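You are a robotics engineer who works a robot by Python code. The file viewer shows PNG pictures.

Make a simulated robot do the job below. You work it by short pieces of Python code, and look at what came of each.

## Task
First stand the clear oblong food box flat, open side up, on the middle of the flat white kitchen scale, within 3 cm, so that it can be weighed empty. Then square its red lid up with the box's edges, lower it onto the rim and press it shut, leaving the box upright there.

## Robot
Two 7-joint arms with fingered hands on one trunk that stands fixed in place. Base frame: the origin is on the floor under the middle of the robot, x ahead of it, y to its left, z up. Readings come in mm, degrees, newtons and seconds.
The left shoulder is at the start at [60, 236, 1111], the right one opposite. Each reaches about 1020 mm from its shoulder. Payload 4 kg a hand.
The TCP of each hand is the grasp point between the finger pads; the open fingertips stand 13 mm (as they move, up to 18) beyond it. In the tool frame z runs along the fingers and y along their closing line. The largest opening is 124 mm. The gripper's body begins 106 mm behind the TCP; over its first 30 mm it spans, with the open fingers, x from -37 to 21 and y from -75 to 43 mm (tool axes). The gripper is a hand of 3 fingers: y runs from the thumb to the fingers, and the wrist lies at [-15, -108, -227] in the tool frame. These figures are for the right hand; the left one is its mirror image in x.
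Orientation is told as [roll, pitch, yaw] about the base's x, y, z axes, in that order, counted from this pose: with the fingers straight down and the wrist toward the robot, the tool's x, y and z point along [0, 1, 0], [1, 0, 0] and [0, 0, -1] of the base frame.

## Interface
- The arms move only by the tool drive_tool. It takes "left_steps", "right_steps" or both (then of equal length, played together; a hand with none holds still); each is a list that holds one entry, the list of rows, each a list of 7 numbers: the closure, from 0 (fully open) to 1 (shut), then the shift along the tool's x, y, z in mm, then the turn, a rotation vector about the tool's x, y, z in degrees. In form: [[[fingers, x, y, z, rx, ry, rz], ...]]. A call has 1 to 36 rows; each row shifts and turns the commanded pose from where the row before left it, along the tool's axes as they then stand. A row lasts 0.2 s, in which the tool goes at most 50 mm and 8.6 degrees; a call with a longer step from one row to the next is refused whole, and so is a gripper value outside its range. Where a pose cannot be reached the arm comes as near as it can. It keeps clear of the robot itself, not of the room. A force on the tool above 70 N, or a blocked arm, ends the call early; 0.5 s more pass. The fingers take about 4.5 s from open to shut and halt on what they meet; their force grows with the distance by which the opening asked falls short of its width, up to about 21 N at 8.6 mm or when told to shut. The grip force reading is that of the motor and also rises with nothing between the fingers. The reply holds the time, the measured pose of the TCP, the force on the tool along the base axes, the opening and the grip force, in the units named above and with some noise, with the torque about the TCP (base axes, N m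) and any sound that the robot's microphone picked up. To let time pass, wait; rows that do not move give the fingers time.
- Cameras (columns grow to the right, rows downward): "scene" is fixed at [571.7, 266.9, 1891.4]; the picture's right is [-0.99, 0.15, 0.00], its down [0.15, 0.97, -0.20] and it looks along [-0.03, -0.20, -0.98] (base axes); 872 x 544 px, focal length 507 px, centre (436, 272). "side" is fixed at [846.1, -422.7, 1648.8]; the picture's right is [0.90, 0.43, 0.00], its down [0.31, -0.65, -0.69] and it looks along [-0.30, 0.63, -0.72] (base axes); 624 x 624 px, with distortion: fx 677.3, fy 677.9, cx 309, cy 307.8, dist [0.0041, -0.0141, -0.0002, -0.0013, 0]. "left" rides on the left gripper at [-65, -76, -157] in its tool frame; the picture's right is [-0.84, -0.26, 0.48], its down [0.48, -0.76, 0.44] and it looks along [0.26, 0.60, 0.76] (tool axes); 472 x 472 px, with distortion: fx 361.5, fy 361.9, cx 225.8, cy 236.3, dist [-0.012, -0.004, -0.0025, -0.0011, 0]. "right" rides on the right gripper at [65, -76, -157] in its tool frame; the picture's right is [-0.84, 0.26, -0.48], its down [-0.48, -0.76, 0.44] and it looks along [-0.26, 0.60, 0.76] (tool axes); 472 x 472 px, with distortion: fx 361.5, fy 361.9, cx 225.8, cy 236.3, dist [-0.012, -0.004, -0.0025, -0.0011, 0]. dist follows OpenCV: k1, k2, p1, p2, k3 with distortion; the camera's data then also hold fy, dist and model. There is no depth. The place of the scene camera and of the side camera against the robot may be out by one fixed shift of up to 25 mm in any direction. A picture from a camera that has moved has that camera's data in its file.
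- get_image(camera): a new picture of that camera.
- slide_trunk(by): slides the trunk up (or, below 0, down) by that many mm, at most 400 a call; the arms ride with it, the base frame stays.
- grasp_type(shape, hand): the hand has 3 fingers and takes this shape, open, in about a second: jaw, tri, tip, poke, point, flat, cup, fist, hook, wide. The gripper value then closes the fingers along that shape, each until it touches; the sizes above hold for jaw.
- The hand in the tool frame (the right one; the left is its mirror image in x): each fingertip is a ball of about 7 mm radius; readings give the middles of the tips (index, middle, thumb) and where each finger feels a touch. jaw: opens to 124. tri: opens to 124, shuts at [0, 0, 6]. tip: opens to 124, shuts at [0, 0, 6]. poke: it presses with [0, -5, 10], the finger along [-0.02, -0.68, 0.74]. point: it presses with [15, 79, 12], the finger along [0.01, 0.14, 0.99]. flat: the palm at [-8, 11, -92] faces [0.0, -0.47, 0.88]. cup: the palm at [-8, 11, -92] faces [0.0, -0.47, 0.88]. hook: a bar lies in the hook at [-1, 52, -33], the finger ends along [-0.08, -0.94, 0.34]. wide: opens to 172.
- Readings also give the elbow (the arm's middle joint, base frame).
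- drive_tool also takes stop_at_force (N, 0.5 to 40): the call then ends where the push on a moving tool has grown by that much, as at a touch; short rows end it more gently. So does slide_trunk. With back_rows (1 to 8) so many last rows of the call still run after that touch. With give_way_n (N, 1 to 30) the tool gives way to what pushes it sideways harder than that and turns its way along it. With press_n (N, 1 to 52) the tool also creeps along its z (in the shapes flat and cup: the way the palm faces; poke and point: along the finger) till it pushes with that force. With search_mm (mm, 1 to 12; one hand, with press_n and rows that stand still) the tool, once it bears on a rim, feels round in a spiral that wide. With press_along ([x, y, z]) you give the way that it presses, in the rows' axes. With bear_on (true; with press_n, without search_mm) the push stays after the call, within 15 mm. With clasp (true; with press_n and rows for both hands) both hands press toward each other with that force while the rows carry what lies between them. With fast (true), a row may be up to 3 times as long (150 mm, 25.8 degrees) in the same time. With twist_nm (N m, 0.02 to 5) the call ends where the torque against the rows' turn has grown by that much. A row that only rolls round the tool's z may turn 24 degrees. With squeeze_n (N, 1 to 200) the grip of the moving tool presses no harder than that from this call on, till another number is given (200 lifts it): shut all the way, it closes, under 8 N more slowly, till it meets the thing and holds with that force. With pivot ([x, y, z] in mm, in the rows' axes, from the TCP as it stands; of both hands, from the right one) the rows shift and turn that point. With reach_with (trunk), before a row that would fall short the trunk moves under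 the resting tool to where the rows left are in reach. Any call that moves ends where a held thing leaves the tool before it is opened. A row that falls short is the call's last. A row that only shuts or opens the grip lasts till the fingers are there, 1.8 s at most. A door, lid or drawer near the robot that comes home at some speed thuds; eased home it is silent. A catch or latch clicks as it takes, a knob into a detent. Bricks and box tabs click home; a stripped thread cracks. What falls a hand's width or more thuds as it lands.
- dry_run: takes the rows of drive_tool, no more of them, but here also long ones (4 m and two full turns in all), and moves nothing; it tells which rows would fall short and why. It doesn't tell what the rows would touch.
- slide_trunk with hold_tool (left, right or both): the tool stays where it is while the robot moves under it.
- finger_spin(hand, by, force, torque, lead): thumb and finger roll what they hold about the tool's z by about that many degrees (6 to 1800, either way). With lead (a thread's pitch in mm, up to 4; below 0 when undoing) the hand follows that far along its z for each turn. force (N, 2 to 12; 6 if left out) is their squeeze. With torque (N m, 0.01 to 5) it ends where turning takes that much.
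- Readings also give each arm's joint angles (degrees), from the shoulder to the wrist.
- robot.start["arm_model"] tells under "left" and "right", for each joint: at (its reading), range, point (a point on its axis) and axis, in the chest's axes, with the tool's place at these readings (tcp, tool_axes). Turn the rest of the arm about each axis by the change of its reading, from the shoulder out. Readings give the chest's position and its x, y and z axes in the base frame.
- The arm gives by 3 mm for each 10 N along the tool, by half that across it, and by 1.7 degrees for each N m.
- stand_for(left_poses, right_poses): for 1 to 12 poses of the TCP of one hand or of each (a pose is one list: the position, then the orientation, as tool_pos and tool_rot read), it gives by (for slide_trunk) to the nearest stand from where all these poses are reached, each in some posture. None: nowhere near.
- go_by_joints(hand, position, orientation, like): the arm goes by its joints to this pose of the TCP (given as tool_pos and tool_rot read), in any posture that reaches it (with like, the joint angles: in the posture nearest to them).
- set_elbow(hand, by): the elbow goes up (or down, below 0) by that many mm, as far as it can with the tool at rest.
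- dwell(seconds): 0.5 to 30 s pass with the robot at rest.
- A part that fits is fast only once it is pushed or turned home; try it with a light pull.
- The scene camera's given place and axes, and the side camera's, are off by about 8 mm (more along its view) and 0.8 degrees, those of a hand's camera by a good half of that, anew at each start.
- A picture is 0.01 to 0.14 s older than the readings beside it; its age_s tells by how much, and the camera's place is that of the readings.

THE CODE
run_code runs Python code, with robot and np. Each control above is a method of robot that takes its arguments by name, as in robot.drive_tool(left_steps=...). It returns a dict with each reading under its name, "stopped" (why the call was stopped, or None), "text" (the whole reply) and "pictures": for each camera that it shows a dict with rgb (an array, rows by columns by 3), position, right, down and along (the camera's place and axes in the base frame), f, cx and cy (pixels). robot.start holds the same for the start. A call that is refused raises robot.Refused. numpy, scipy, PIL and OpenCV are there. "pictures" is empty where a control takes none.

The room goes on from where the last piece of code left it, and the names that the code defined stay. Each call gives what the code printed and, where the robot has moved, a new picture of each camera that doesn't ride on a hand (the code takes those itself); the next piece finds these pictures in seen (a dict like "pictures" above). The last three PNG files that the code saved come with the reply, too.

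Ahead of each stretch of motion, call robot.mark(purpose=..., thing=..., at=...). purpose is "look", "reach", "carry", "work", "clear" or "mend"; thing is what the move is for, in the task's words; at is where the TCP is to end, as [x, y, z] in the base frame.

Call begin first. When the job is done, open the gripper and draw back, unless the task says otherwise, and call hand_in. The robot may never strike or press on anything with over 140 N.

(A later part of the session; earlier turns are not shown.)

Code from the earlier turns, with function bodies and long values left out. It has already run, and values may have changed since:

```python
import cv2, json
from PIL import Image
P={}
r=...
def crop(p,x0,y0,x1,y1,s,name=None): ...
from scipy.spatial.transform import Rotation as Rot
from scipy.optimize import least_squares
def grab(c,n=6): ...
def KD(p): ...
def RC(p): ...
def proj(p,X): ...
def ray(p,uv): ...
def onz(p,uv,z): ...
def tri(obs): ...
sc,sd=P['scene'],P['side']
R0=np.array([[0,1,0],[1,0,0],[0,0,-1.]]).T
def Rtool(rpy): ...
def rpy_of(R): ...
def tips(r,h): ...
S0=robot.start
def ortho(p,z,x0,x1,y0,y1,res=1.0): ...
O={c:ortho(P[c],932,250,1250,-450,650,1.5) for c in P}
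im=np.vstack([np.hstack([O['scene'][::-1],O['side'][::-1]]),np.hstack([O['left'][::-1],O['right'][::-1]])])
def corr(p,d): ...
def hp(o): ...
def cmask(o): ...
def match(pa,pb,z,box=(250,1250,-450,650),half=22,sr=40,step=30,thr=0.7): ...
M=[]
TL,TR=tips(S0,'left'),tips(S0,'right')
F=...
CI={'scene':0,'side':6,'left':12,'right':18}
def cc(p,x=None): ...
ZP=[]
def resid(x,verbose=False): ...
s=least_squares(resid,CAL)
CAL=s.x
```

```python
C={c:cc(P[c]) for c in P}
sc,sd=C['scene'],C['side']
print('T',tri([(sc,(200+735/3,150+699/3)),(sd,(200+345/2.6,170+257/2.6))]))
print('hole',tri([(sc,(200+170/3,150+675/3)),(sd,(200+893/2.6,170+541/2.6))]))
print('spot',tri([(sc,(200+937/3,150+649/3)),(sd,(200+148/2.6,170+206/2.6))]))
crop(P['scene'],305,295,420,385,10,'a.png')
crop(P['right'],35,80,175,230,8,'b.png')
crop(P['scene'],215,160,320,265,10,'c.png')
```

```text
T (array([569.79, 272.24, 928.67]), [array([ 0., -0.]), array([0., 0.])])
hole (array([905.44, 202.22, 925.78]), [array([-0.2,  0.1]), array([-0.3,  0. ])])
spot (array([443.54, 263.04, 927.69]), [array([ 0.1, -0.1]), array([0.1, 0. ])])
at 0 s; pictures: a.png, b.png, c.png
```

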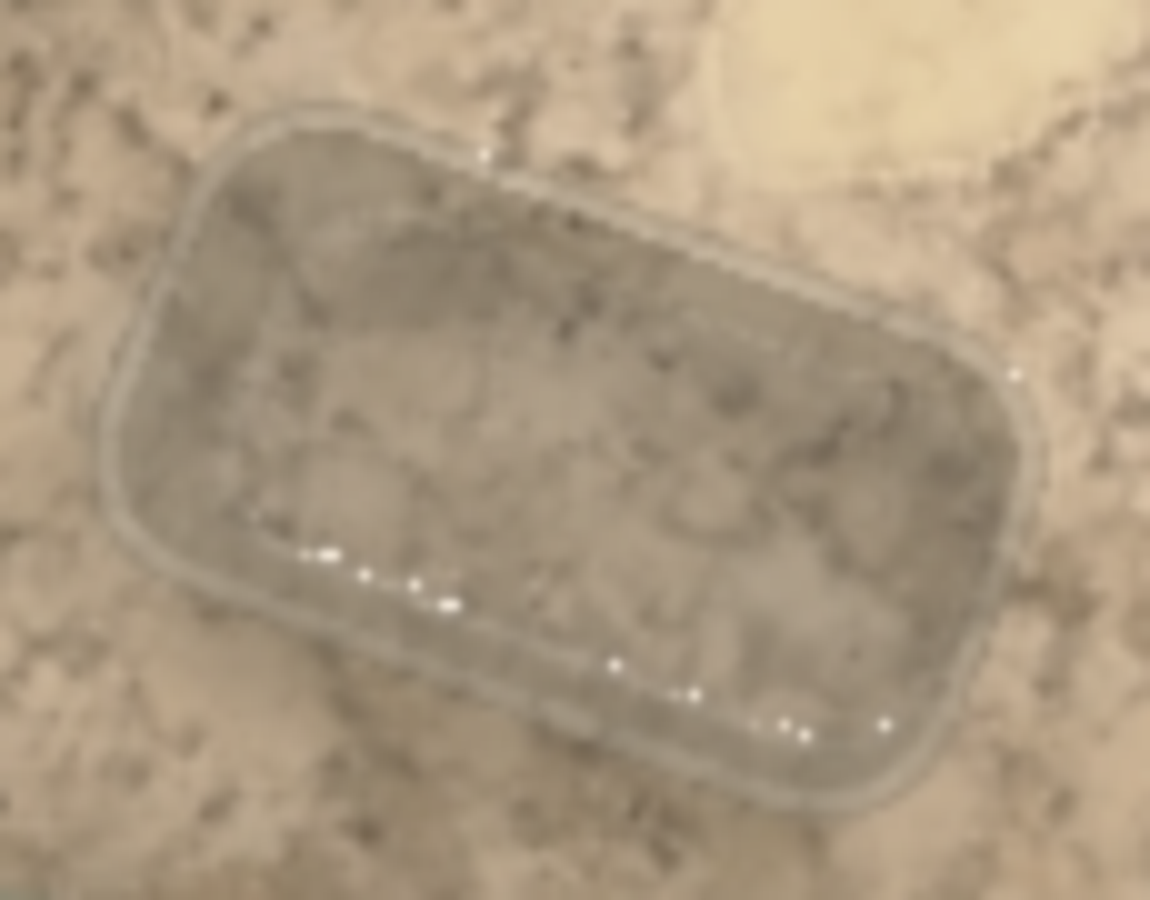

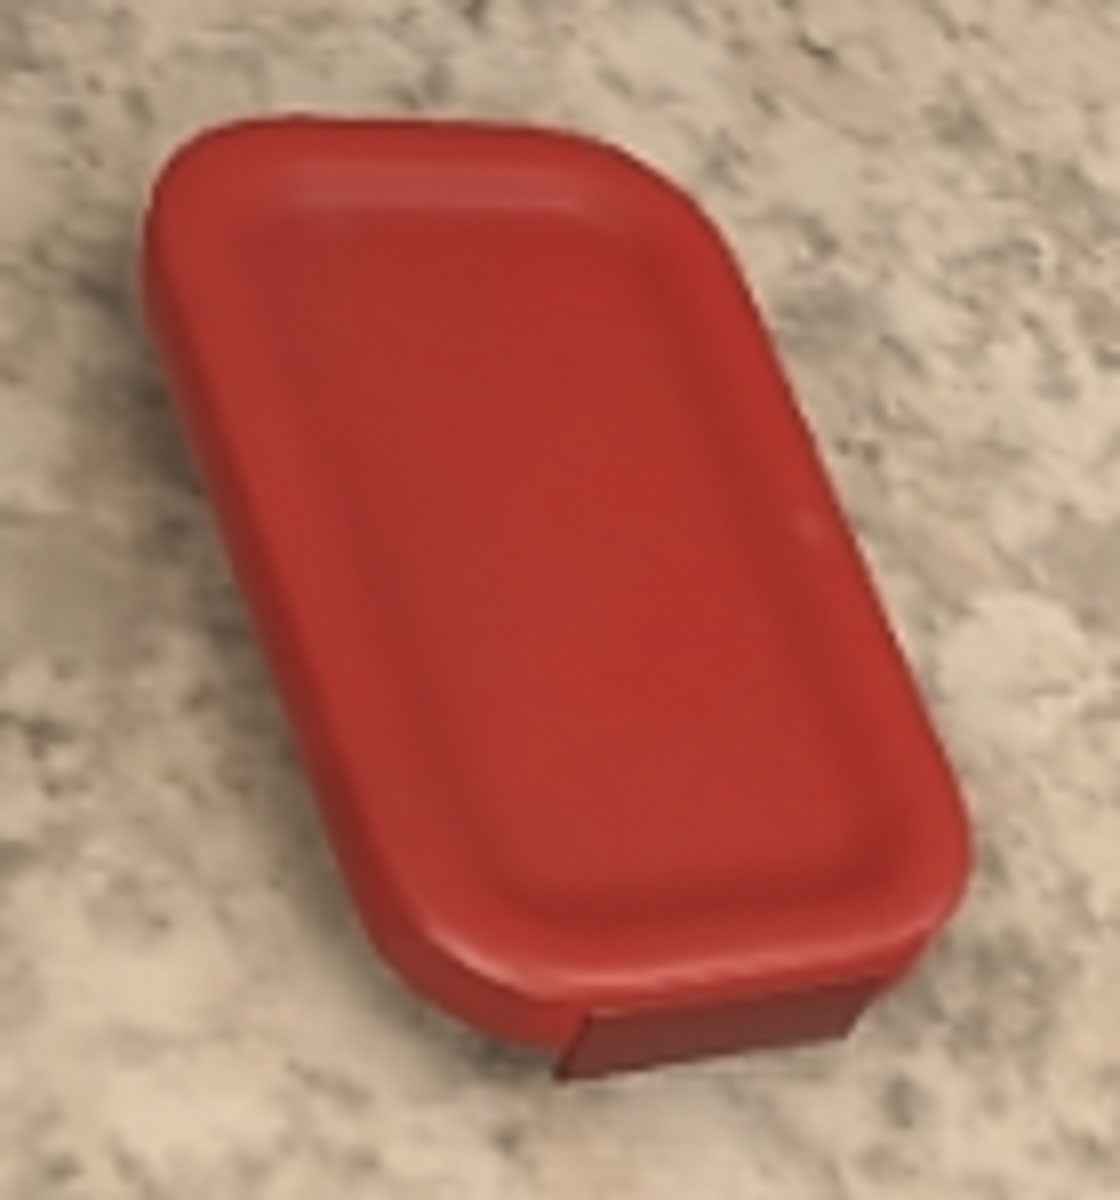

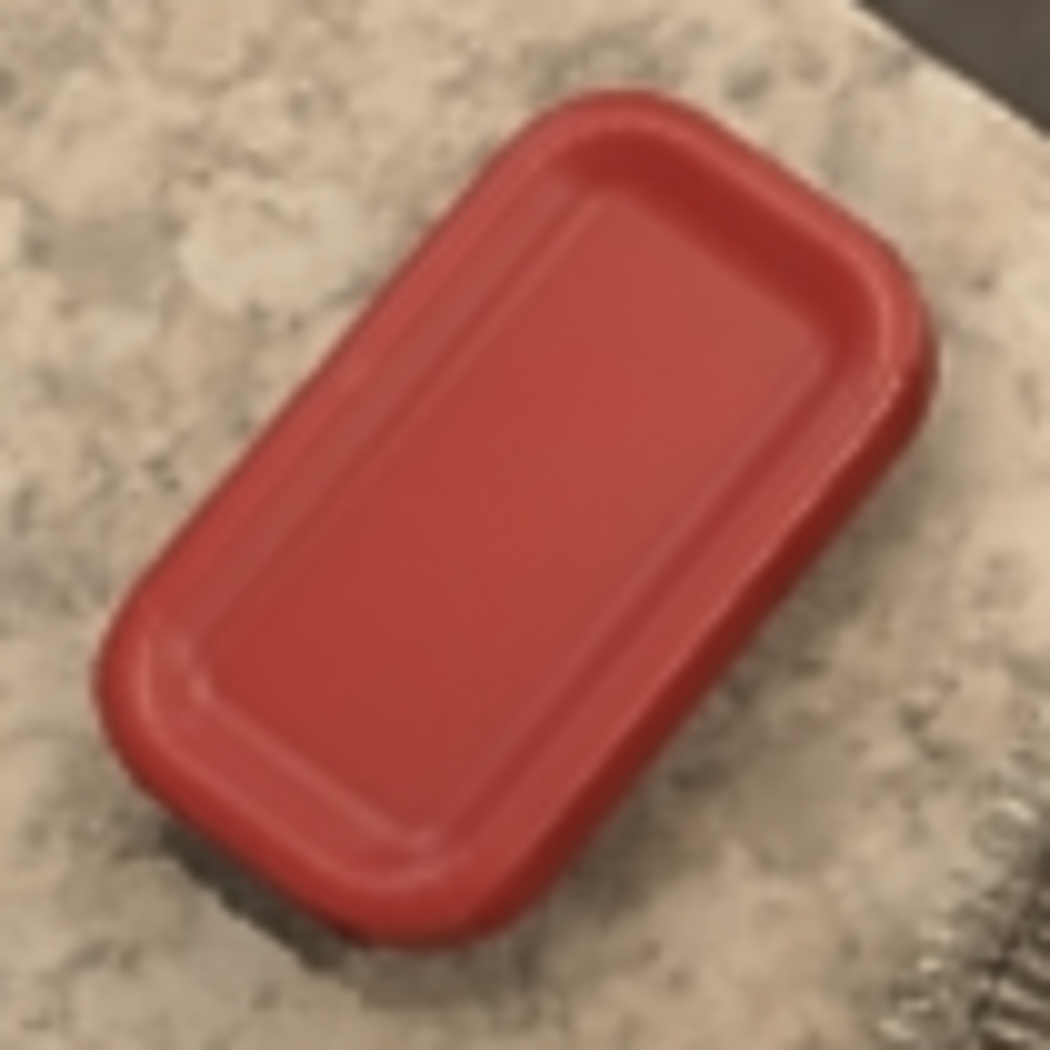

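```python
from PIL import ImageDraw
def sdf(xy,cx,cy,yaw,L,W,r):
    c,s=np.cos(np.radians(yaw)),np.sin(np.radians(yaw)); d=xy-np.array([cx,cy])
    q=np.abs(np.c_[d@[c,s],d@[-s,c]])-np.array([L/2-r,W/2-r])
    return np.linalg.norm(np.maximum(q,0),axis=1)+np.minimum(q.max(1),0)-r
def rr(cx,cy,yaw,L,W,r,z,n=10):
    pts=[]
    for k,(sx,sy) in enumerate([(1,1),(-1,1),(-1,-1),(1,-1)]):
        a=np.radians(np.linspace(90*k,90*k+90,n)); pts.append(np.c_[sx*(L/2-r)+r*np.cos(a),sy*(W/2-r)+r*np.sin(a)])
    q=np.vstack(pts); c,s=np.cos(np.radians(yaw)),np.sin(np.radians(yaw))
    return np.c_[cx+q[:,0]*c-q[:,1]*s,cy+q[:,0]*s+q[:,1]*c,np.full(len(q),z)]
def over(p,curves,s=8,name=None,pad=12,box=None,pts=None):
    U=[proj(p,c) for c in curves]
    if box is None:
        a=np.vstack(U); box=(int(a[:,0].min()-pad),int(a[:,1].min()-pad),int(a[:,0].max()+pad),int(a[:,1].max()+pad))
    im=crop(p,*box,s); d=ImageDraw.Draw(im)
    for u,col in zip(U,['cyan','yellow','lime','magenta','white','orange']*3):
        q=(u-box[:2])*s; d.line([tuple(x) for x in np.vstack([q,q[:1]])],fill=col,width=1)
    if pts is not None:
        for q in (proj(p,pts)-box[:2])*s: d.ellipse([q[0]-3,q[1]-3,q[0]+3,q[1]+3],outline='white')
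    if name: im.save(name)
    return im
bs=np.array([(320,98),(420,122),(600,193),(800,266),(940,320),(1015,372),(1047,460),(1025,570),(975,690),(920,777),(830,818),(720,795),(560,735),(380,665),(200,598),(125,545),(97,450),(125,340),(175,220),(235,130)])/10+[305,295]
bd=np.array([(350,90),(440,118),(540,205),(700,350),(820,465),(865,540),(830,615),(740,668),(640,722),(570,735),(480,705),(300,525),(140,365),(68,265),(100,195),(230,125)])/7+[330,265]
f=lambda x:np.r_[sdf(onz(sc,bs,x[6])[:,:2],*x[:6]),sdf(onz(sd,bd,x[6])[:,:2],*x[:6])]
s=least_squares(f,[710,180,-30,165,100,25,965]); BOX=s.x; print('box',BOX,s.fun.std())
bb=np.array([(120,460),(200,555),(330,705),(450,830),(520,862),(590,855),(660,800),(760,715)])/7+[330,265]
s=least_squares(lambda x:sdf(onz(sd,bb,911)[:,:2],*BOX[:3],*x),[140,80,20]); BOT=s.x; print('bottom',BOT,s.fun.std())
# scale
ss=np.array([(855,513),(950,577),(1050,665),(1105,713),(1120,745),(1100,785),(1000,912),(850,878),(750,790),(700,743),(687,712),(705,675),(780,582),(825,528)])/3+[200,150]
s2=np.array([(62,110),(90,88),(180,75),(285,60),(312,75),(350,160),(396,260),(375,283),(260,302),(140,322),(113,305),(88,210)])/2.6+[200,170]
s=least_squares(lambda x:np.r_[sdf(onz(sc,ss,928)[:,:2],*x[:6]),sdf(onz(sd,s2,928)[:,:2],*x[:6])],[480,300,-50,220,180,20]); SCL=s.x; print('scale',SCL,s.fun.std())
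def redness(p):
    a=np.asarray(p['rgb'],float); return (a[...,0]-a[...,1])/(a[...,0]+a[...,1]+10)
def redcont(p,thr=0.26,up=4):
    r=cv2.resize(redness(p).astype(np.float32),None,fx=up,fy=up,interpolation=cv2.INTER_LINEAR)
    cs,_=cv2.findContours((r>thr).astype(np.uint8),cv2.RETR_EXTERNAL,cv2.CHAIN_APPROX_NONE)
    c=max(cs,key=cv2.contourArea)[:,0,:]; c=(c+0.5)/up
    H,W=p['rgb'].shape[:2]
    return c[(c[:,0]>2)&(c[:,1]>2)&(c[:,0]<W-2)&(c[:,1]<H-2)][::8]
from scipy.spatial import ConvexHull
def hulld(U,pts):
    h=ConvexHull(U); return (pts@h.equations[:,:2].T+h.equations[:,2]).max(1)
RCt={c:redcont(C[c]) for c in ['scene','side','right']}
def f(x):
    X=np.vstack([rr(*x[:6],x[6]),rr(*x[:6],x[7])])
    return np.concatenate([hulld(proj(C[c],X),RCt[c]) for c in RCt])
s=least_squares(f,[865,-110,42,170,105,28,915,928],loss='soft_l1',f_scale=0.3); LID=s.x; print('lid',LID,np.median(abs(s.fun)))
print('tab bottom',onz(C['right'],np.array([(553,1081),(848,1037)])/8+[35,80],909.2))
over(sd,[rr(*BOX),rr(*BOX[:3],*BOT,911)],8,'a.png')
over(C['right'],[rr(*LID[:6],LID[6]),rr(*LID[:6],LID[7])],8,'b.png')
over(sd,[rr(*LID[:6],LID[6]),rr(*LID[:6],LID[7])],6,'c.png')
```

```text
box [702.73 175.88 -30.32 163.64  90.95  27.62 967.9 ] 0.5357407514825729
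bottom [137.08  68.88  16.03] 1.092941318863884
scale [472.86 303.41 -49.75 221.21 171.06  25.08] 1.6078323792888651
lid [ 856.   -104.88   44.95  168.91   96.73   29.21  918.98  934.04] 0.1289634886800286
tab bottom [[ 778.53 -146.73  909.2 ]
 [ 813.55 -182.67  909.2 ]]
at 0 s; pictures: a.png, b.png, c.png
```

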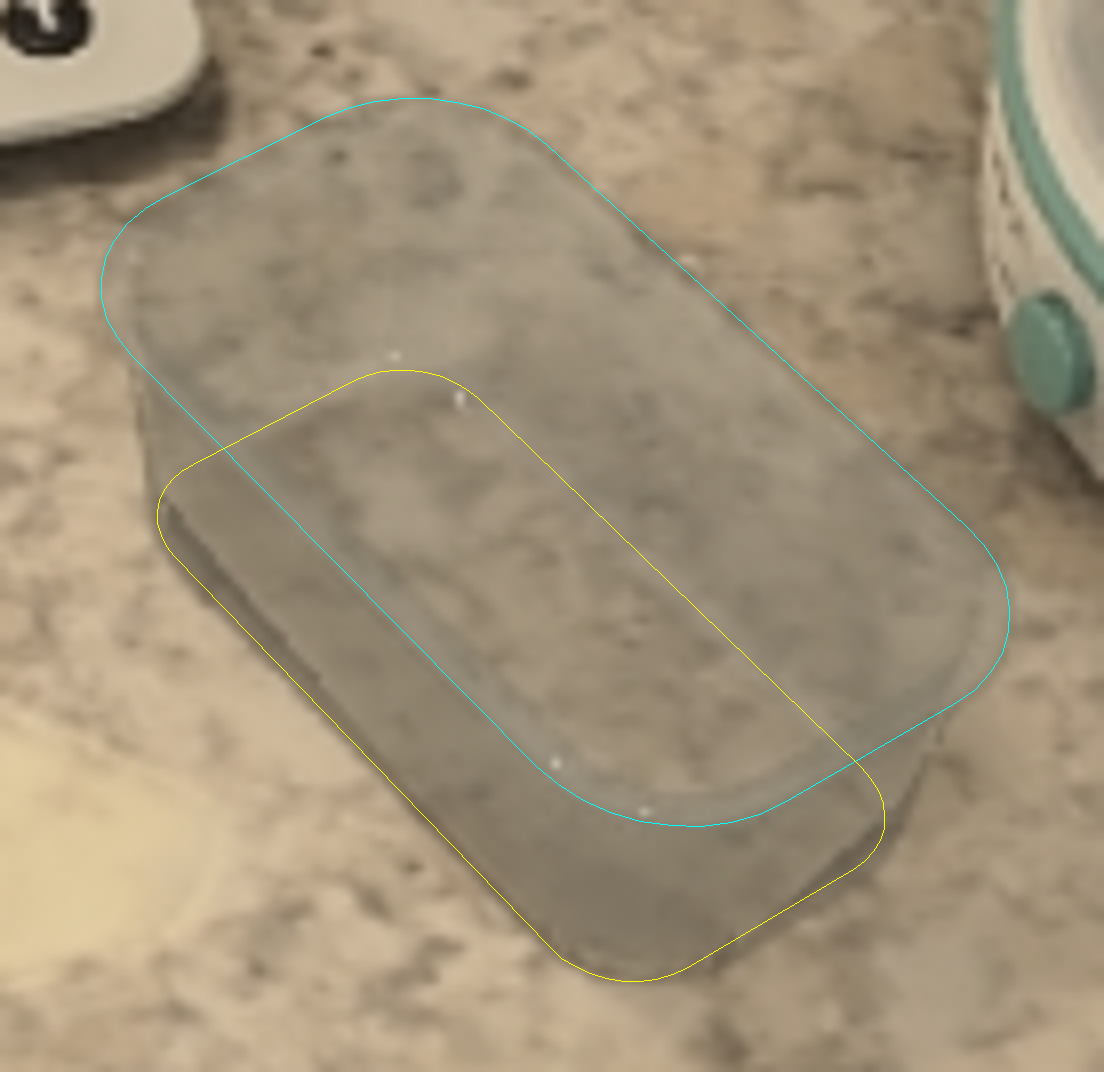

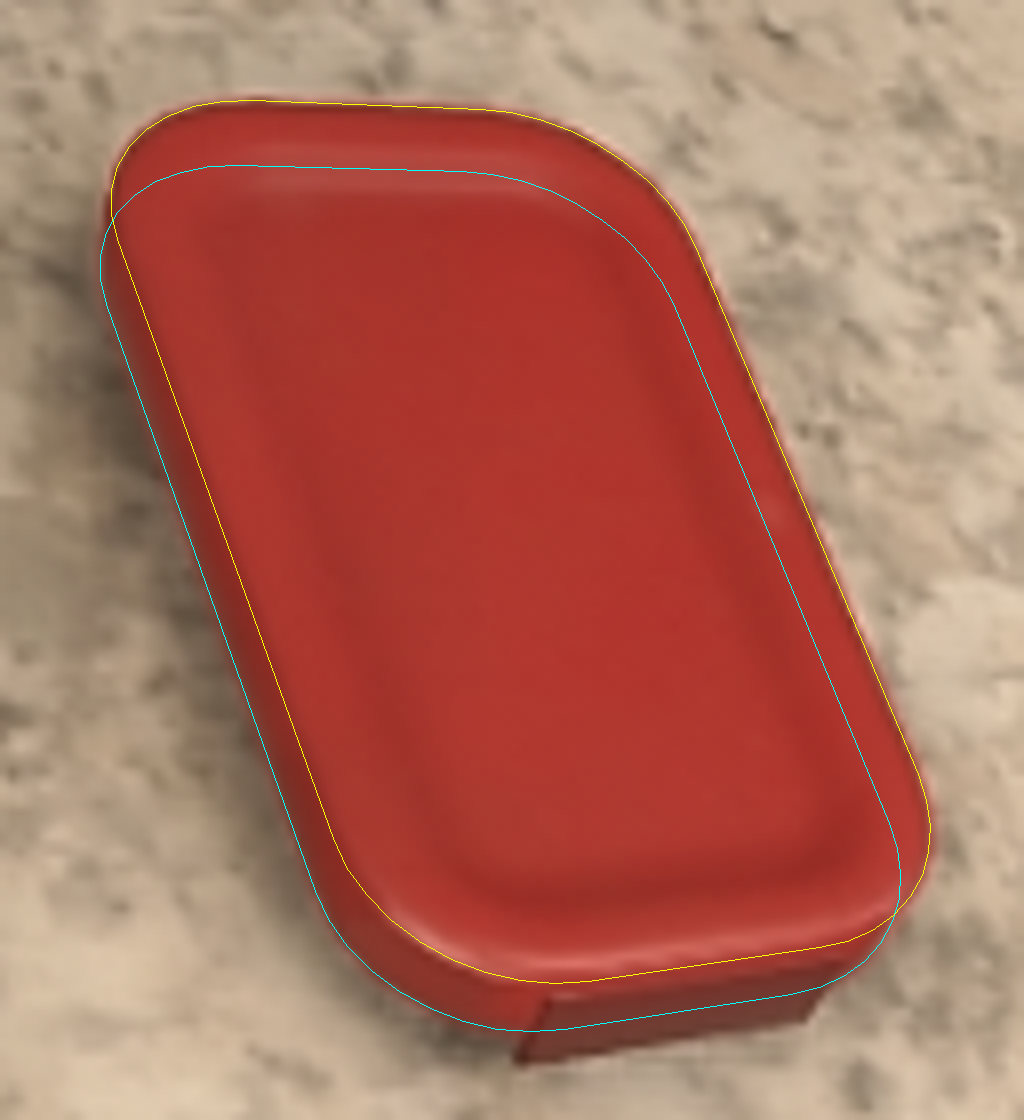

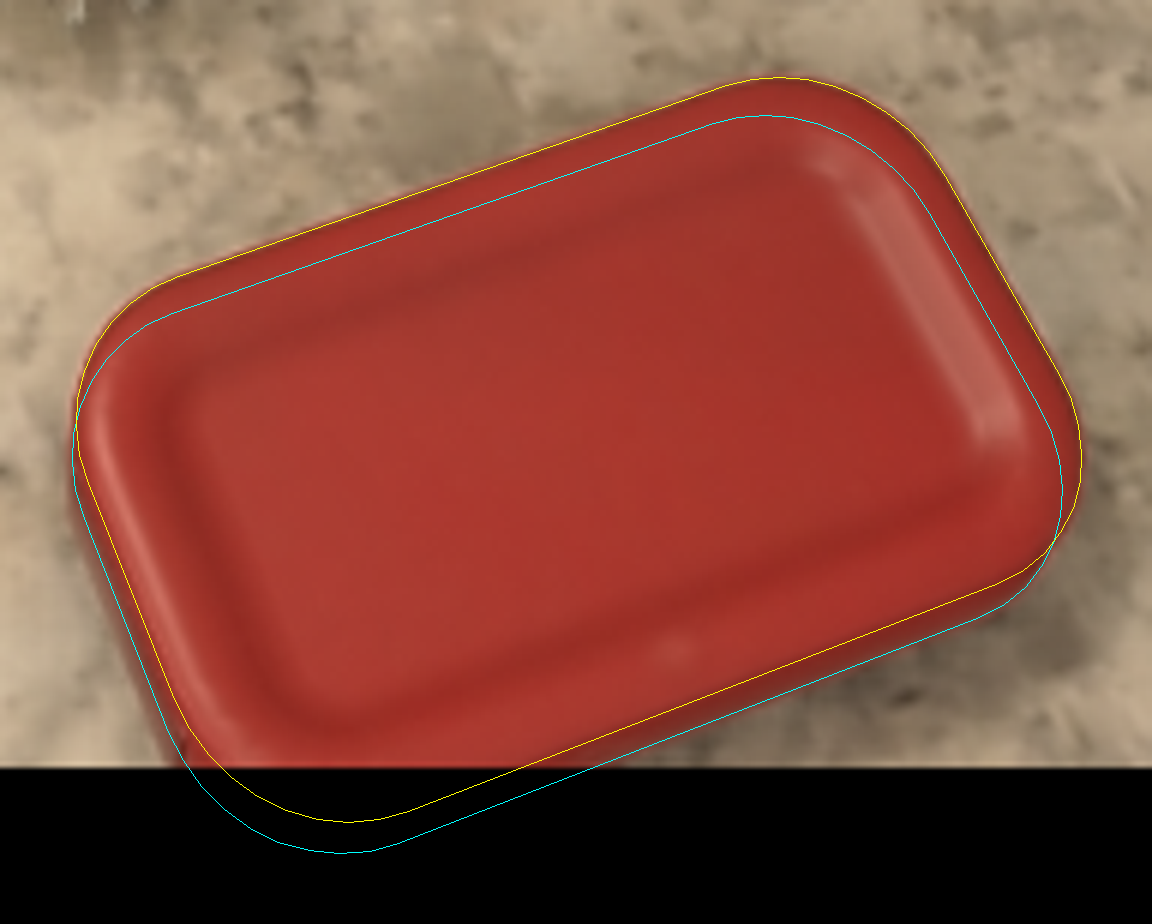

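```python
from scipy.spatial.transform import Slerp
from scipy.interpolate import BSpline
print('steriliser button',tri([(sc,(200+398/3,150+740/3)),(sd,(200+672/2.6,170+364/2.6))]))
print('steriliser handle foot',tri([(C['left'],(303,132)),(sd,(512,156))]))
def path(ctrl,R_a,R_b,g_a,g_b,n,rspan=(0,1),gspan=(0,1)):
    ctrl=np.array(ctrl,float); k=min(2,len(ctrl)-1)
    t=np.r_[np.zeros(k),np.linspace(0,1,len(ctrl)-k+1),np.ones(k)]
    Q=BSpline(t,ctrl,k)(np.linspace(0,1,600)); L=np.r_[0,np.cumsum(np.linalg.norm(np.diff(Q,axis=0),axis=1)+1e-9)]
    u=np.arange(1,n+1)/n; s=u*u*(3-2*u)
    pos=np.c_[[np.interp(s*L[-1],L,Q[:,i]) for i in range(3)]].T
    v=np.clip((u-rspan[0])/(rspan[1]-rspan[0]),0,1); v=v*v*(3-2*v)
    Rs=Slerp([0,1],Rot.from_matrix([R_a,R_b]))(v).as_matrix()
    g=g_a+(g_b-g_a)*np.clip((u-gspan[0])/(gspan[1]-gspan[0]),0,1)
    rows=[];p,R=ctrl[0],R_a
    for pi,Ri,gi in zip(pos,Rs,g):
        rows.append([float(gi)]+(R.T@(pi-p)).tolist()+Rot.from_matrix(R.T@Ri).as_rotvec(degrees=True).tolist()); p,R=pi,Ri
    a=np.array(rows); print('rows',n,'max step',np.linalg.norm(a[:,1:4],axis=1).max().round(1),np.linalg.norm(a[:,4:],axis=1).max().round(1))
    return rows
cp=np.array(S0['right_tool_pos'],float); cR=Rtool([0,0.1,0]); cg=0.0
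print(robot.stand_for(right_poses=[[703,176,962,0,0,59.7],[703,176,1030,0,0,59.7],[473,303,980,0,0,40],[473,303,1060,0,0,40],[856,-105,933,0,0,-45],[856,-105,1030,0,0,-45]])['text'])
pre=np.array([BOX[0],BOX[1],1015.]); Rb=Rtool([0,0,BOX[2]+90])
rows=path([cp,[pre[0],pre[1]-5,1110],pre],cR,Rb,0,0.08,18,rspan=(0,0.85))
print(robot.dry_run(right_steps=[rows])['text'])
def longrows(p,R,poses):
    out=[]
    for q in poses:
        Ri=Rtool(q[3:]); pi=np.array(q[:3],float)
        out.append([0.1]+(R.T@(pi-p)).tolist()+Rot.from_matrix(R.T@Ri).as_rotvec(degrees=True).tolist()); p,R=pi,Ri
    return out
print(robot.dry_run(right_steps=[longrows(cp,cR,[[703,176,1050,0,0,60],[703,176,962,0,0,60],[703,176,1030,0,0,60],[473,303,1030,0,0,40],[473,303,980,0,0,40],[473,303,1050,0,0,40],[856,-105,1020,0,0,-45],[856,-105,933,0,0,-45],[856,-105,1040,0,0,-45],[473,303,1040,0,0,40],[473,303,985,0,0,40]])])['text'])
```

```text
steriliser button (array([770.47, 262.58, 937.71]), [array([ 0.4, -0.2]), array([ 0.5, -0. ])])
steriliser handle foot (array([ 781.37,  323.12, 1159.48]), [array([-1.7, -1. ]), array([-1.2,  0.8])])
by: None
rows 18 max step 38.5 5.8
every row is in reach
right fingertips at the last pose, as now bent (base frame): [[730.0, 239.0, 1011.0], [744.0, 230.0, 1011.0], [667.0, 116.0, 1014.0]]
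every row is in reach
right fingertips at the last pose, as now bent (base frame): [[520.0, 353.0, 980.0], [531.0, 340.0, 980.0], [419.0, 258.0, 983.0]]
at 0 s; pictures: scene, side
```

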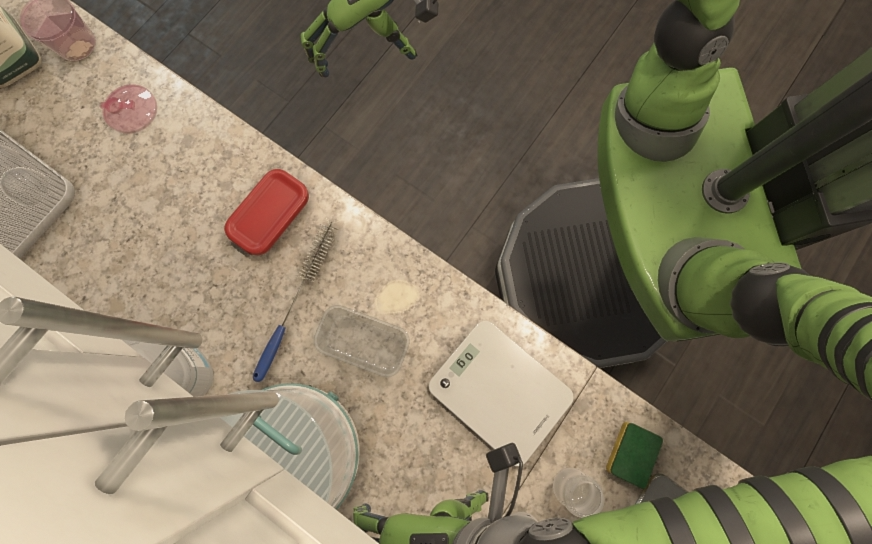

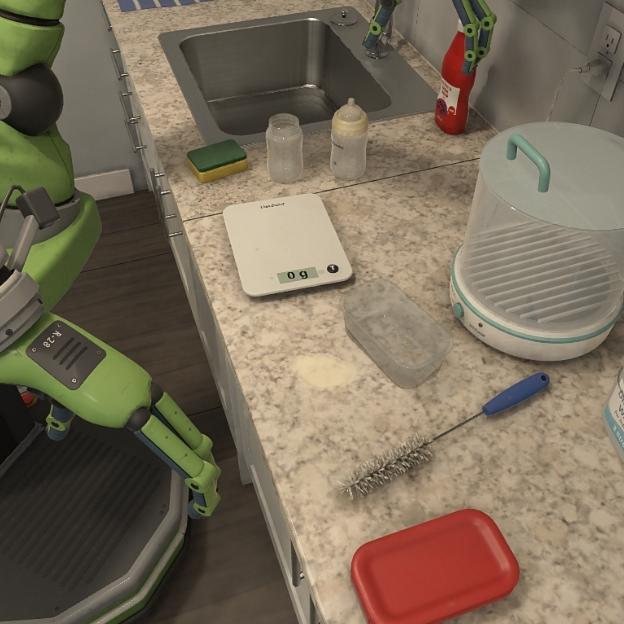

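```python
def show(r):
    print('stopped:',r['stopped'])
    print('\n'.join(l for l in r['text'].split('\n') if not l.startswith('left_') and not l.startswith('chest axes')))
robot.mark(purpose='reach',thing='clear oblong food box',at=[float(BOX[0]),float(BOX[1]),962.])
r=robot.drive_tool(right_steps=[rows]); show(r)
cp,cR,cg=pre,Rb,0.08
r1=r
Q1={c:dict(grab(c,6),cam=c) for c in ['scene','side','right']}
over(cc(Q1['right']),[rr(*BOX),rr(*BOX[:3],*BOT,911)],2.5,'a.png',box=(0,0,472,472),pts=tips(r,'right'))
over(cc(Q1['side']),[rr(*BOX)],5,'b.png',pad=60,pts=tips(r,'right'))
over(cc(Q1['scene']),[rr(*BOX)],6,'c.png',pad=40,pts=tips(r,'right'))
```

```text
stopped: None
t: 4.9
right_tool_pos: [701.2, 177.8, 1017.5]
right_tool_rot: [0.0, 0.2, 59.6]
right_wrist_force: [0.3, 0.6, 0.3]
right_wrist_torque: [-0.01, -0.01, -0.03]
right_width: 112.4
right_grip_force: 0.1
right_shape: jaw
right_fingertips: [[7.5, 65.6, 4.5], [-9.2, 64.7, 5.7], [-0.5, -65.2, 2.6]]
right_joint angles: [-17.4, 58.6, 23.4, 66.2, -27.5, 38.1, -17.7]
right_elbow: [396.2, -180.7, 1319.2]
right joints allow a turn about the tool's z of: [120.0, -50.0]
trunk travel left (down, up): [-474.0, 116.0]
chest position: [2.5, 0.9, 1111.2]
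at 5 s; pictures: scene, side, a.png, b.png, c.png
```

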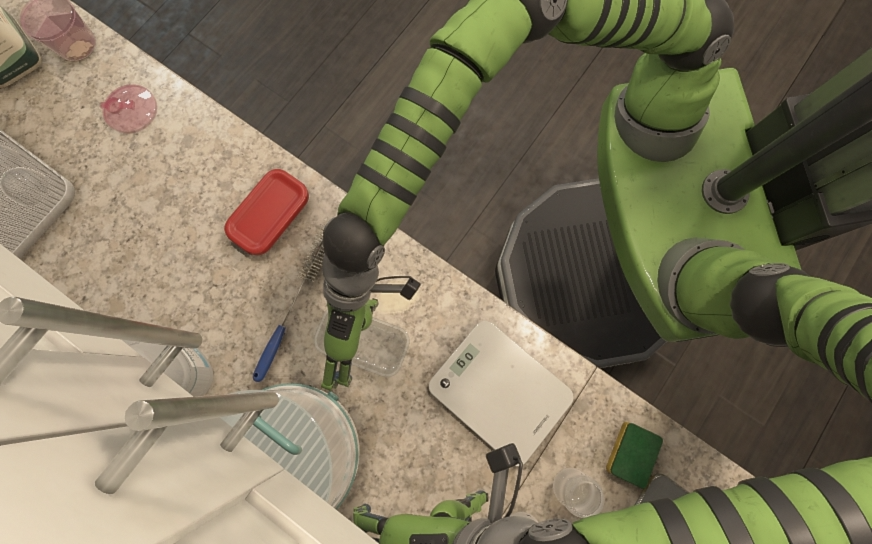

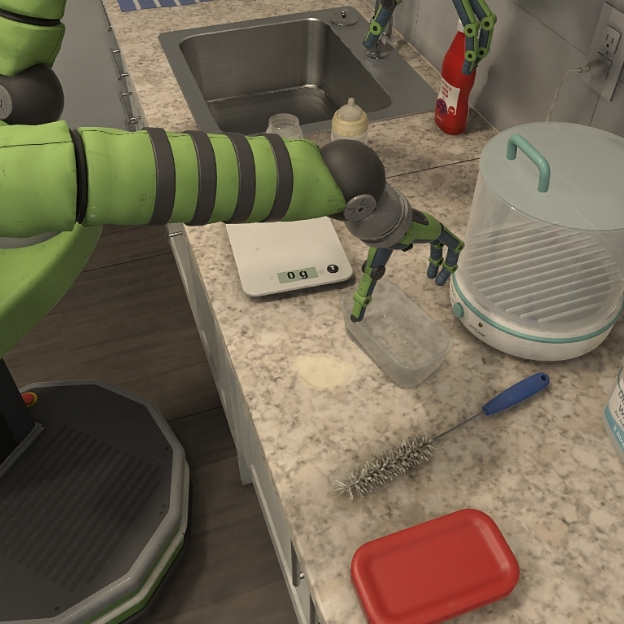

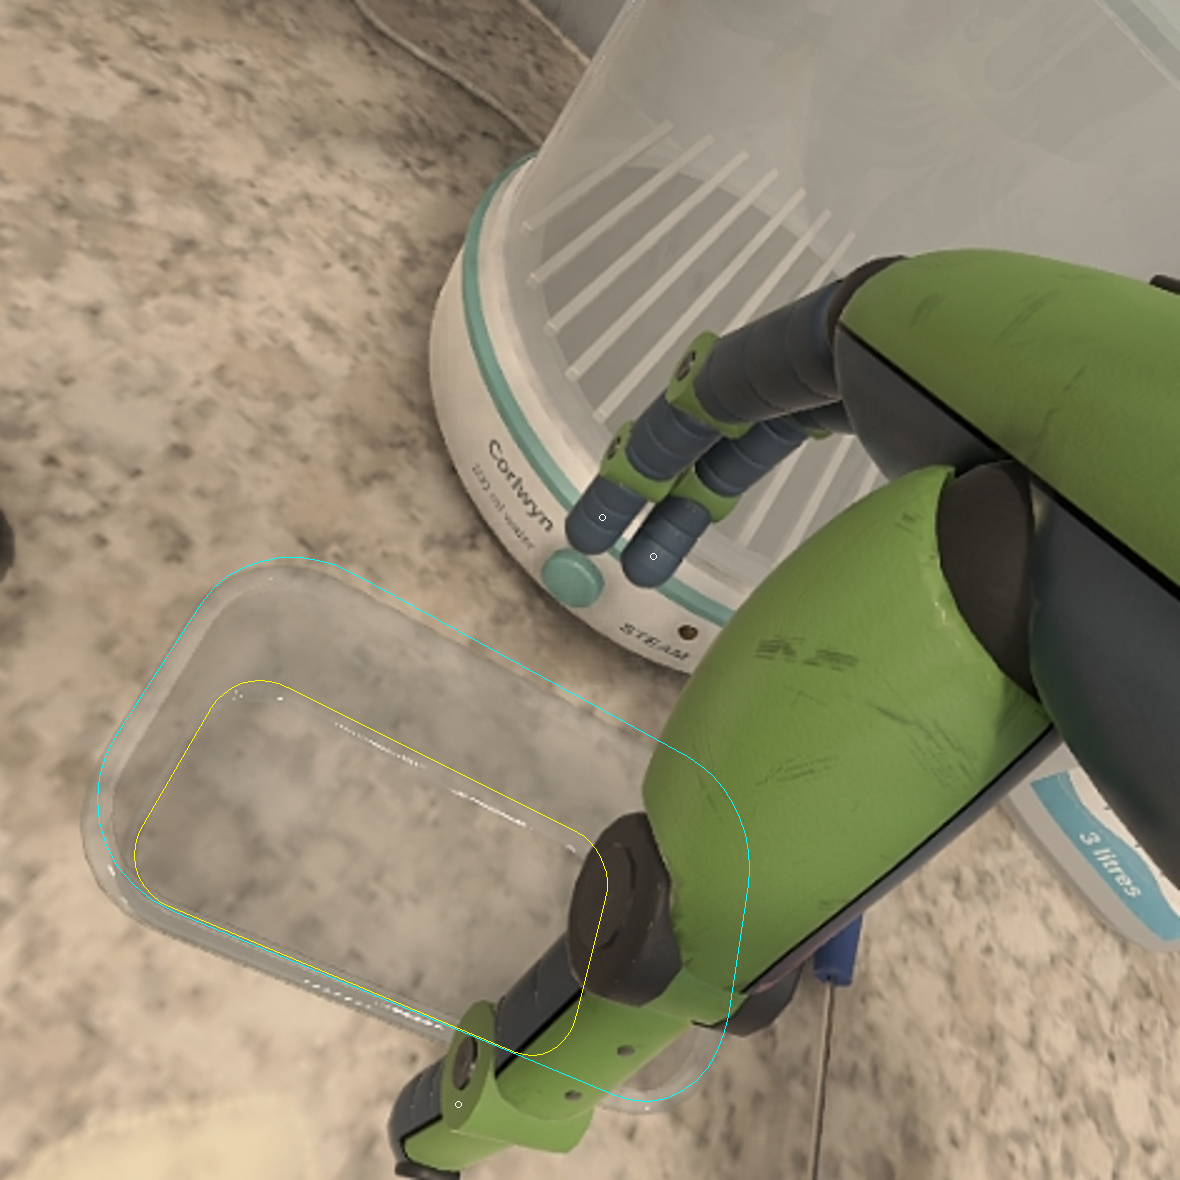

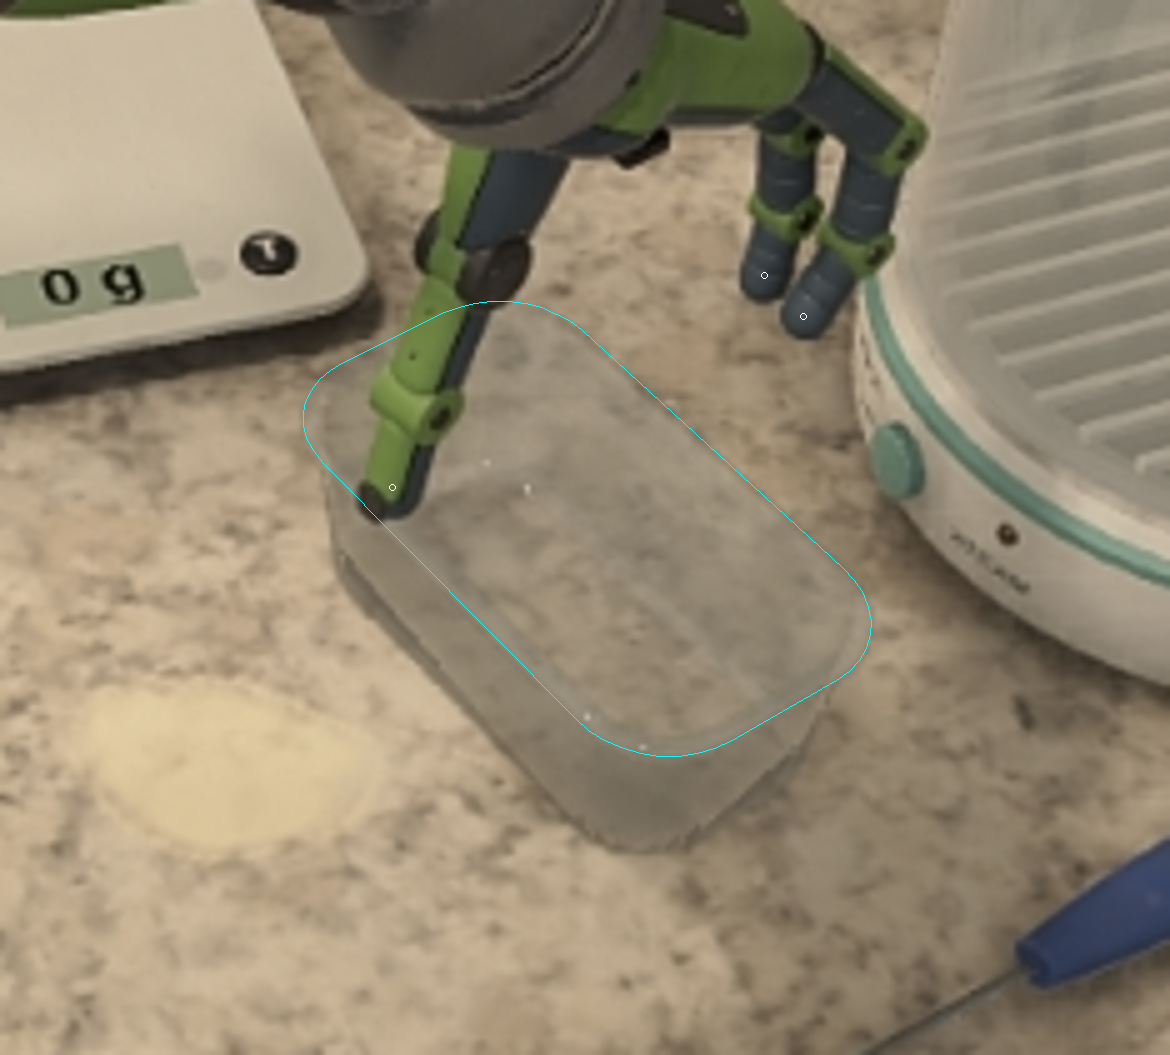

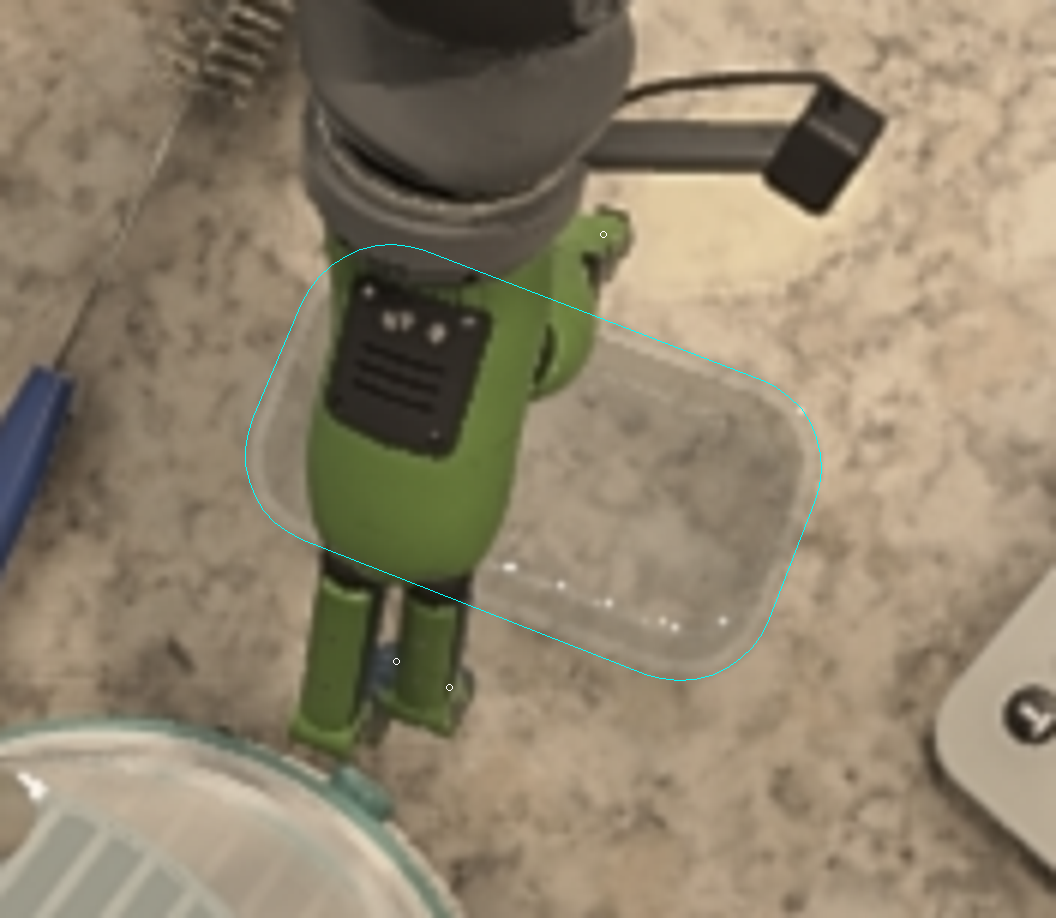

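```python
def addview(p,refs=('scene','side'),box=(250,1250,-450,650)):
    for a in refs:
        ua,ub=match(cc(P[a]),cc(p),CAL[24],box=box,half=18,sr=10,step=14,thr=0.75); print(a,len(ua))
        if len(ua)>3: M.append((P[a],p,ua,ub))
addview(Q1['right'])
T1=tips(r1,'right')
F+= [(P['side'],T1[0],proj(sd,T1[0])[0]+[0,0.5],1.0),(P['side'],T1[1],proj(sd,T1[1])[0]+[0.4,-0.2],1.0),(Q1['right'],T1[0],(593/2.5,527/2.5),2),(Q1['right'],T1[1],(649/2.5,560/2.5),2)]
def recal():
    global CAL,C,sc,sd
    s=least_squares(resid,CAL); CAL=s.x; resid(CAL,True)
    print(CAL[:24].reshape(4,6),CAL[24:])
    C={c:cc(P[c]) for c in P}; sc,sd=C['scene'],C['side']
recal()
bh=np.array([(285,556),(350,573),(470,637),(600,707),(225,578),(160,668),(100,760),(82,825),(98,885),(150,928),(270,977),(400,1032),(650,1113),(700,1095),(724,1050)])/2.5
h1=cc(Q1['right'])
f=lambda x:np.r_[sdf(onz(sc,bs,x[6])[:,:2],*x[:6]),sdf(onz(sd,bd,x[6])[:,:2],*x[:6]),sdf(onz(h1,bh,x[6])[:,:2],*x[:6])]
s=least_squares(f,BOX); BOX=s.x; print('box',BOX,s.fun.std()); print(s.fun)
for rr_,q in [(S0,P['right']),(r1,Q1['right'])]:
    R=Rtool(rr_['right_tool_rot']); print(R.T@(q['position']-rr_['right_tool_pos']), (RC(q)@R).round(4).tolist())
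over(h1,[rr(*BOX)],4,'a.png',box=(20,180,320,472),pts=T1)
```

```text
scene 172
side 197
scene side 272 0.1995972938752271 [ 0.03 -0.  ]
scene left 71 0.25949894188569295 [0.02 0.  ]
scene right 216 0.29065489164092073 [-0.05 -0.02]
side left 77 0.25722843481912 [ 0.01 -0.02]
side right 18 0.2146825323127216 [-0.02  0.03]
scene right 172 0.1943236811456278 [0.08 0.11]
side right 197 0.1920398265170558 [0.11 0.01]
F scene [-1.14  1.58]
F scene [0.1  1.14]
F scene [1.49 0.56]
F scene [0.73 0.1 ]
F side [1.48 0.66]
F side [ 1.06 -0.25]
F side [ 0.86 -2.59]
F side [-0.64 -3.37]
F left [-0.84  0.06]
F left [-0.76  0.36]
F right [-1.94  2.31]
F right [-1.86  2.48]
F side [ 0.72 -0.83]
F side [ 0.29 -0.13]
F right [ 1.69 -2.16]
F right [-0.08  0.18]
[[-17.65   4.5   24.42   0.36   0.34   0.23]
 [ 13.49  20.61   1.16  -0.17   0.01  -0.11]
 [ -5.14   1.11  -3.35   0.     0.2   -0.18]
 [  0.59   5.     0.85  -0.04  -0.44  -0.49]] [909.27  16.25  -3.53 -17.55]
box [702.62 174.69 -30.12 163.33  91.94  27.67 968.64] 0.9705634498960055
[-0.63 -0.86 -1.14 -0.49 -0.51 -0.3  -0.16  0.97  0.45 -0.55 -1.18 -1.24
 -0.78 -0.65 -0.05 -0.81 -1.9  -0.94 -0.65 -0.47  0.16 -0.6  -0.5  -0.4
 -1.4  -0.26  0.52  0.55  0.49  1.43  0.65 -0.23  0.14 -0.07 -0.22  0.31
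  1.77  1.76  2.34  2.79  0.1  -1.03 -0.83  0.16  1.    0.71  0.52  0.76
 -1.04  1.13  1.21]
[  64.    -76.27 -156.97] [[-0.8367, 0.2562, -0.4841], [-0.4839, -0.7598, 0.4342], [-0.2566, 0.5975, 0.7597]]
[  64.31  -78.86 -156.73] [[-0.8371, 0.2569, -0.483], [-0.4842, -0.7588, 0.4356], [-0.2547, 0.5985, 0.7596]]
at 5 s; pictures: a.png
```

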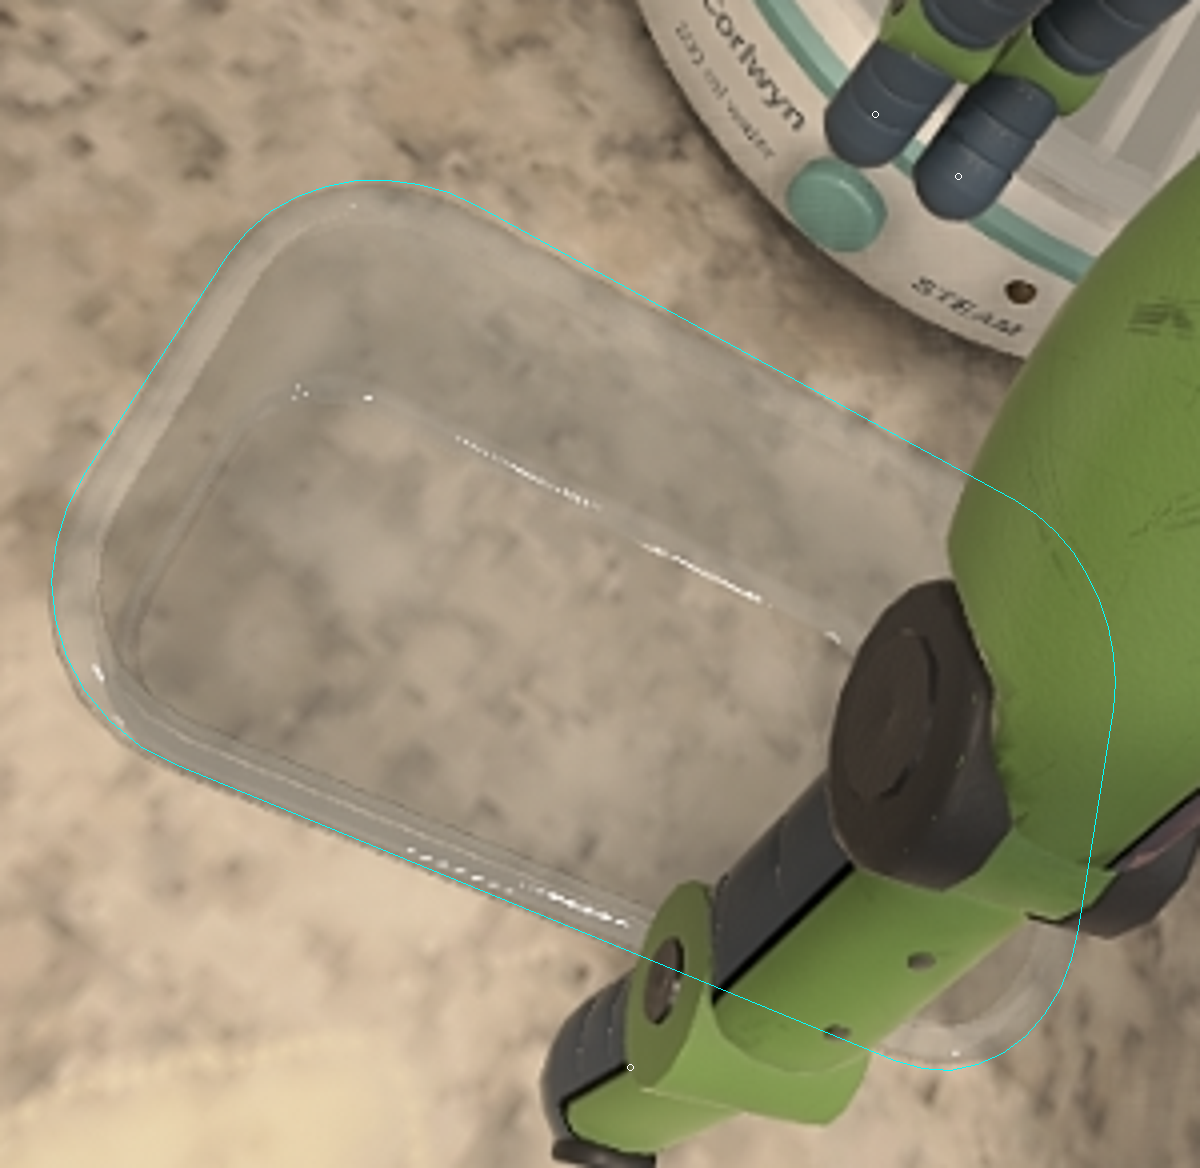

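```python
CAMT=np.array([65,-76,-157.]); 
A_=np.array([[-0.8367,0.2565,-0.4838],[-0.484,-0.7596,0.4345],[-0.256,0.5977,0.7597]]); u_,_,v_=np.linalg.svd(A_); A_=u_@v_
def toolpose(q,h='right'):
    A=A_; t=CAMT
    if h=='left': A=A_*np.array([[1,-1,-1],[-1,1,1],[-1,1,1]]); t=CAMT*[-1,1,1]
    R=RC(q).T@A; return q['position']-R@t,R
for q in [P['right'],Q1['right']]:
    p_,R_=toolpose(q); print(p_,rpy_of(R_))
print(cp,rpy_of(cR))
for i in range(3):
    q=robot.get_image(camera='right'); print(q['text'],q['pictures']['right']['position'],q['pictures']['right']['along'].tolist())
def tipsq(q,ft,h='right'):
    p_,R_=toolpose(q,h); return p_+np.array(ft)@R_.T
TL=tipsq(P['left'],[[-8,68.7,4.8],[9,68.7,4.8],[0,-69.3,2]],'left'); TR=tipsq(P['right'],[[8,68.7,4.8],[-9,68.7,4.8],[0,-69.3,2]]); T1=tipsq(Q1['right'],[[7.8,65.1,5.1],[-9.1,65.1,5.3],[0,-65.2,2.6]])
newX=[TL[0],TL[2],TR[0],TR[2],TL[2],TL[0],TR[2],TR[1],TL[0],TL[1],TR[0],TR[1],T1[0],T1[1],T1[0],T1[1]]
F=[(a,X,c,d) for (a,b,c,d),X in zip(F,newX)]
recal()
h1=cc(Q1['right'])
def f(x):
    X=np.vstack([rr(*x[:6],x[6]),rr(*x[:6],x[7])])
    return np.r_[hulld(proj(sc,X),bs)/0.4,hulld(proj(sd,X),bd)/0.5,hulld(proj(h1,X),bh)/0.8]
s=least_squares(f,np.r_[BOX[:6],971,966]); BOX=s.x; print('box',BOX,s.fun.std())
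p_,R_=toolpose(Q1['right']); print('box in tool',R_.T@(np.r_[BOX[:2],BOX[6]]-p_))
```

```text
[ 610.98 -236.19 1162.79] [-0.02  0.11 -0.02]
[ 700.22  175.25 1017.22] [ 0.06  0.16 59.65]
[ 702.73  175.88 1015.  ] [ 0.    0.   59.68]
taken [ 606.1  142.8 1174.5] [0.5212, 0.385, -0.7617]
taken [ 606.1  142.8 1174.5] [0.5212, 0.385, -0.7617]
taken [ 606.1  142.8 1174.5] [0.5212, 0.385, -0.7617]
scene side 272 0.16278814897848265 [0.   0.01]
scene left 71 0.2662321467134574 [0.03 0.01]
scene right 216 0.2337566576841649 [-0.02 -0.02]
side left 77 0.25799573542564674 [-0.01 -0.02]
side right 18 0.241254704975498 [-0.02  0.02]
scene right 172 0.15946433925404474 [0.06 0.07]
side right 197 0.1464483110038324 [0.07 0.  ]
F scene [-0.97  0.9 ]
F scene [0.32 0.94]
F scene [0.48 0.23]
F scene [ 0.24 -0.4 ]
F side [1.32 0.34]
F side [ 0.78 -0.03]
F side [ 0.51 -1.5 ]
F side [ 0.13 -2.6 ]
F left [-0.27 -0.01]
F left [-0.37  0.18]
F right [-0.32  0.78]
F right [-0.56  1.05]
F side [-0.32  0.02]
F side [0.   0.03]
F right [-0.44  0.06]
F right [-0.67  0.72]
[[-17.77   3.48  26.61   0.37   0.36   0.36]
 [ 11.03  21.31   2.79  -0.16   0.11  -0.04]
 [ -2.85   0.44  -3.47   0.08   0.2   -0.07]
 [  0.46   6.16   0.16  -0.11  -0.37  -0.4 ]] [910.04  15.14  -4.58 -18.81]
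box [701.75 173.03 -29.91 161.15  90.79  26.3  971.31 966.64] 1.3449046342382653
box in tool [-2.49 -1.01 45.9 ]
at 5 s; pictures: none, as the robot has not moved
```

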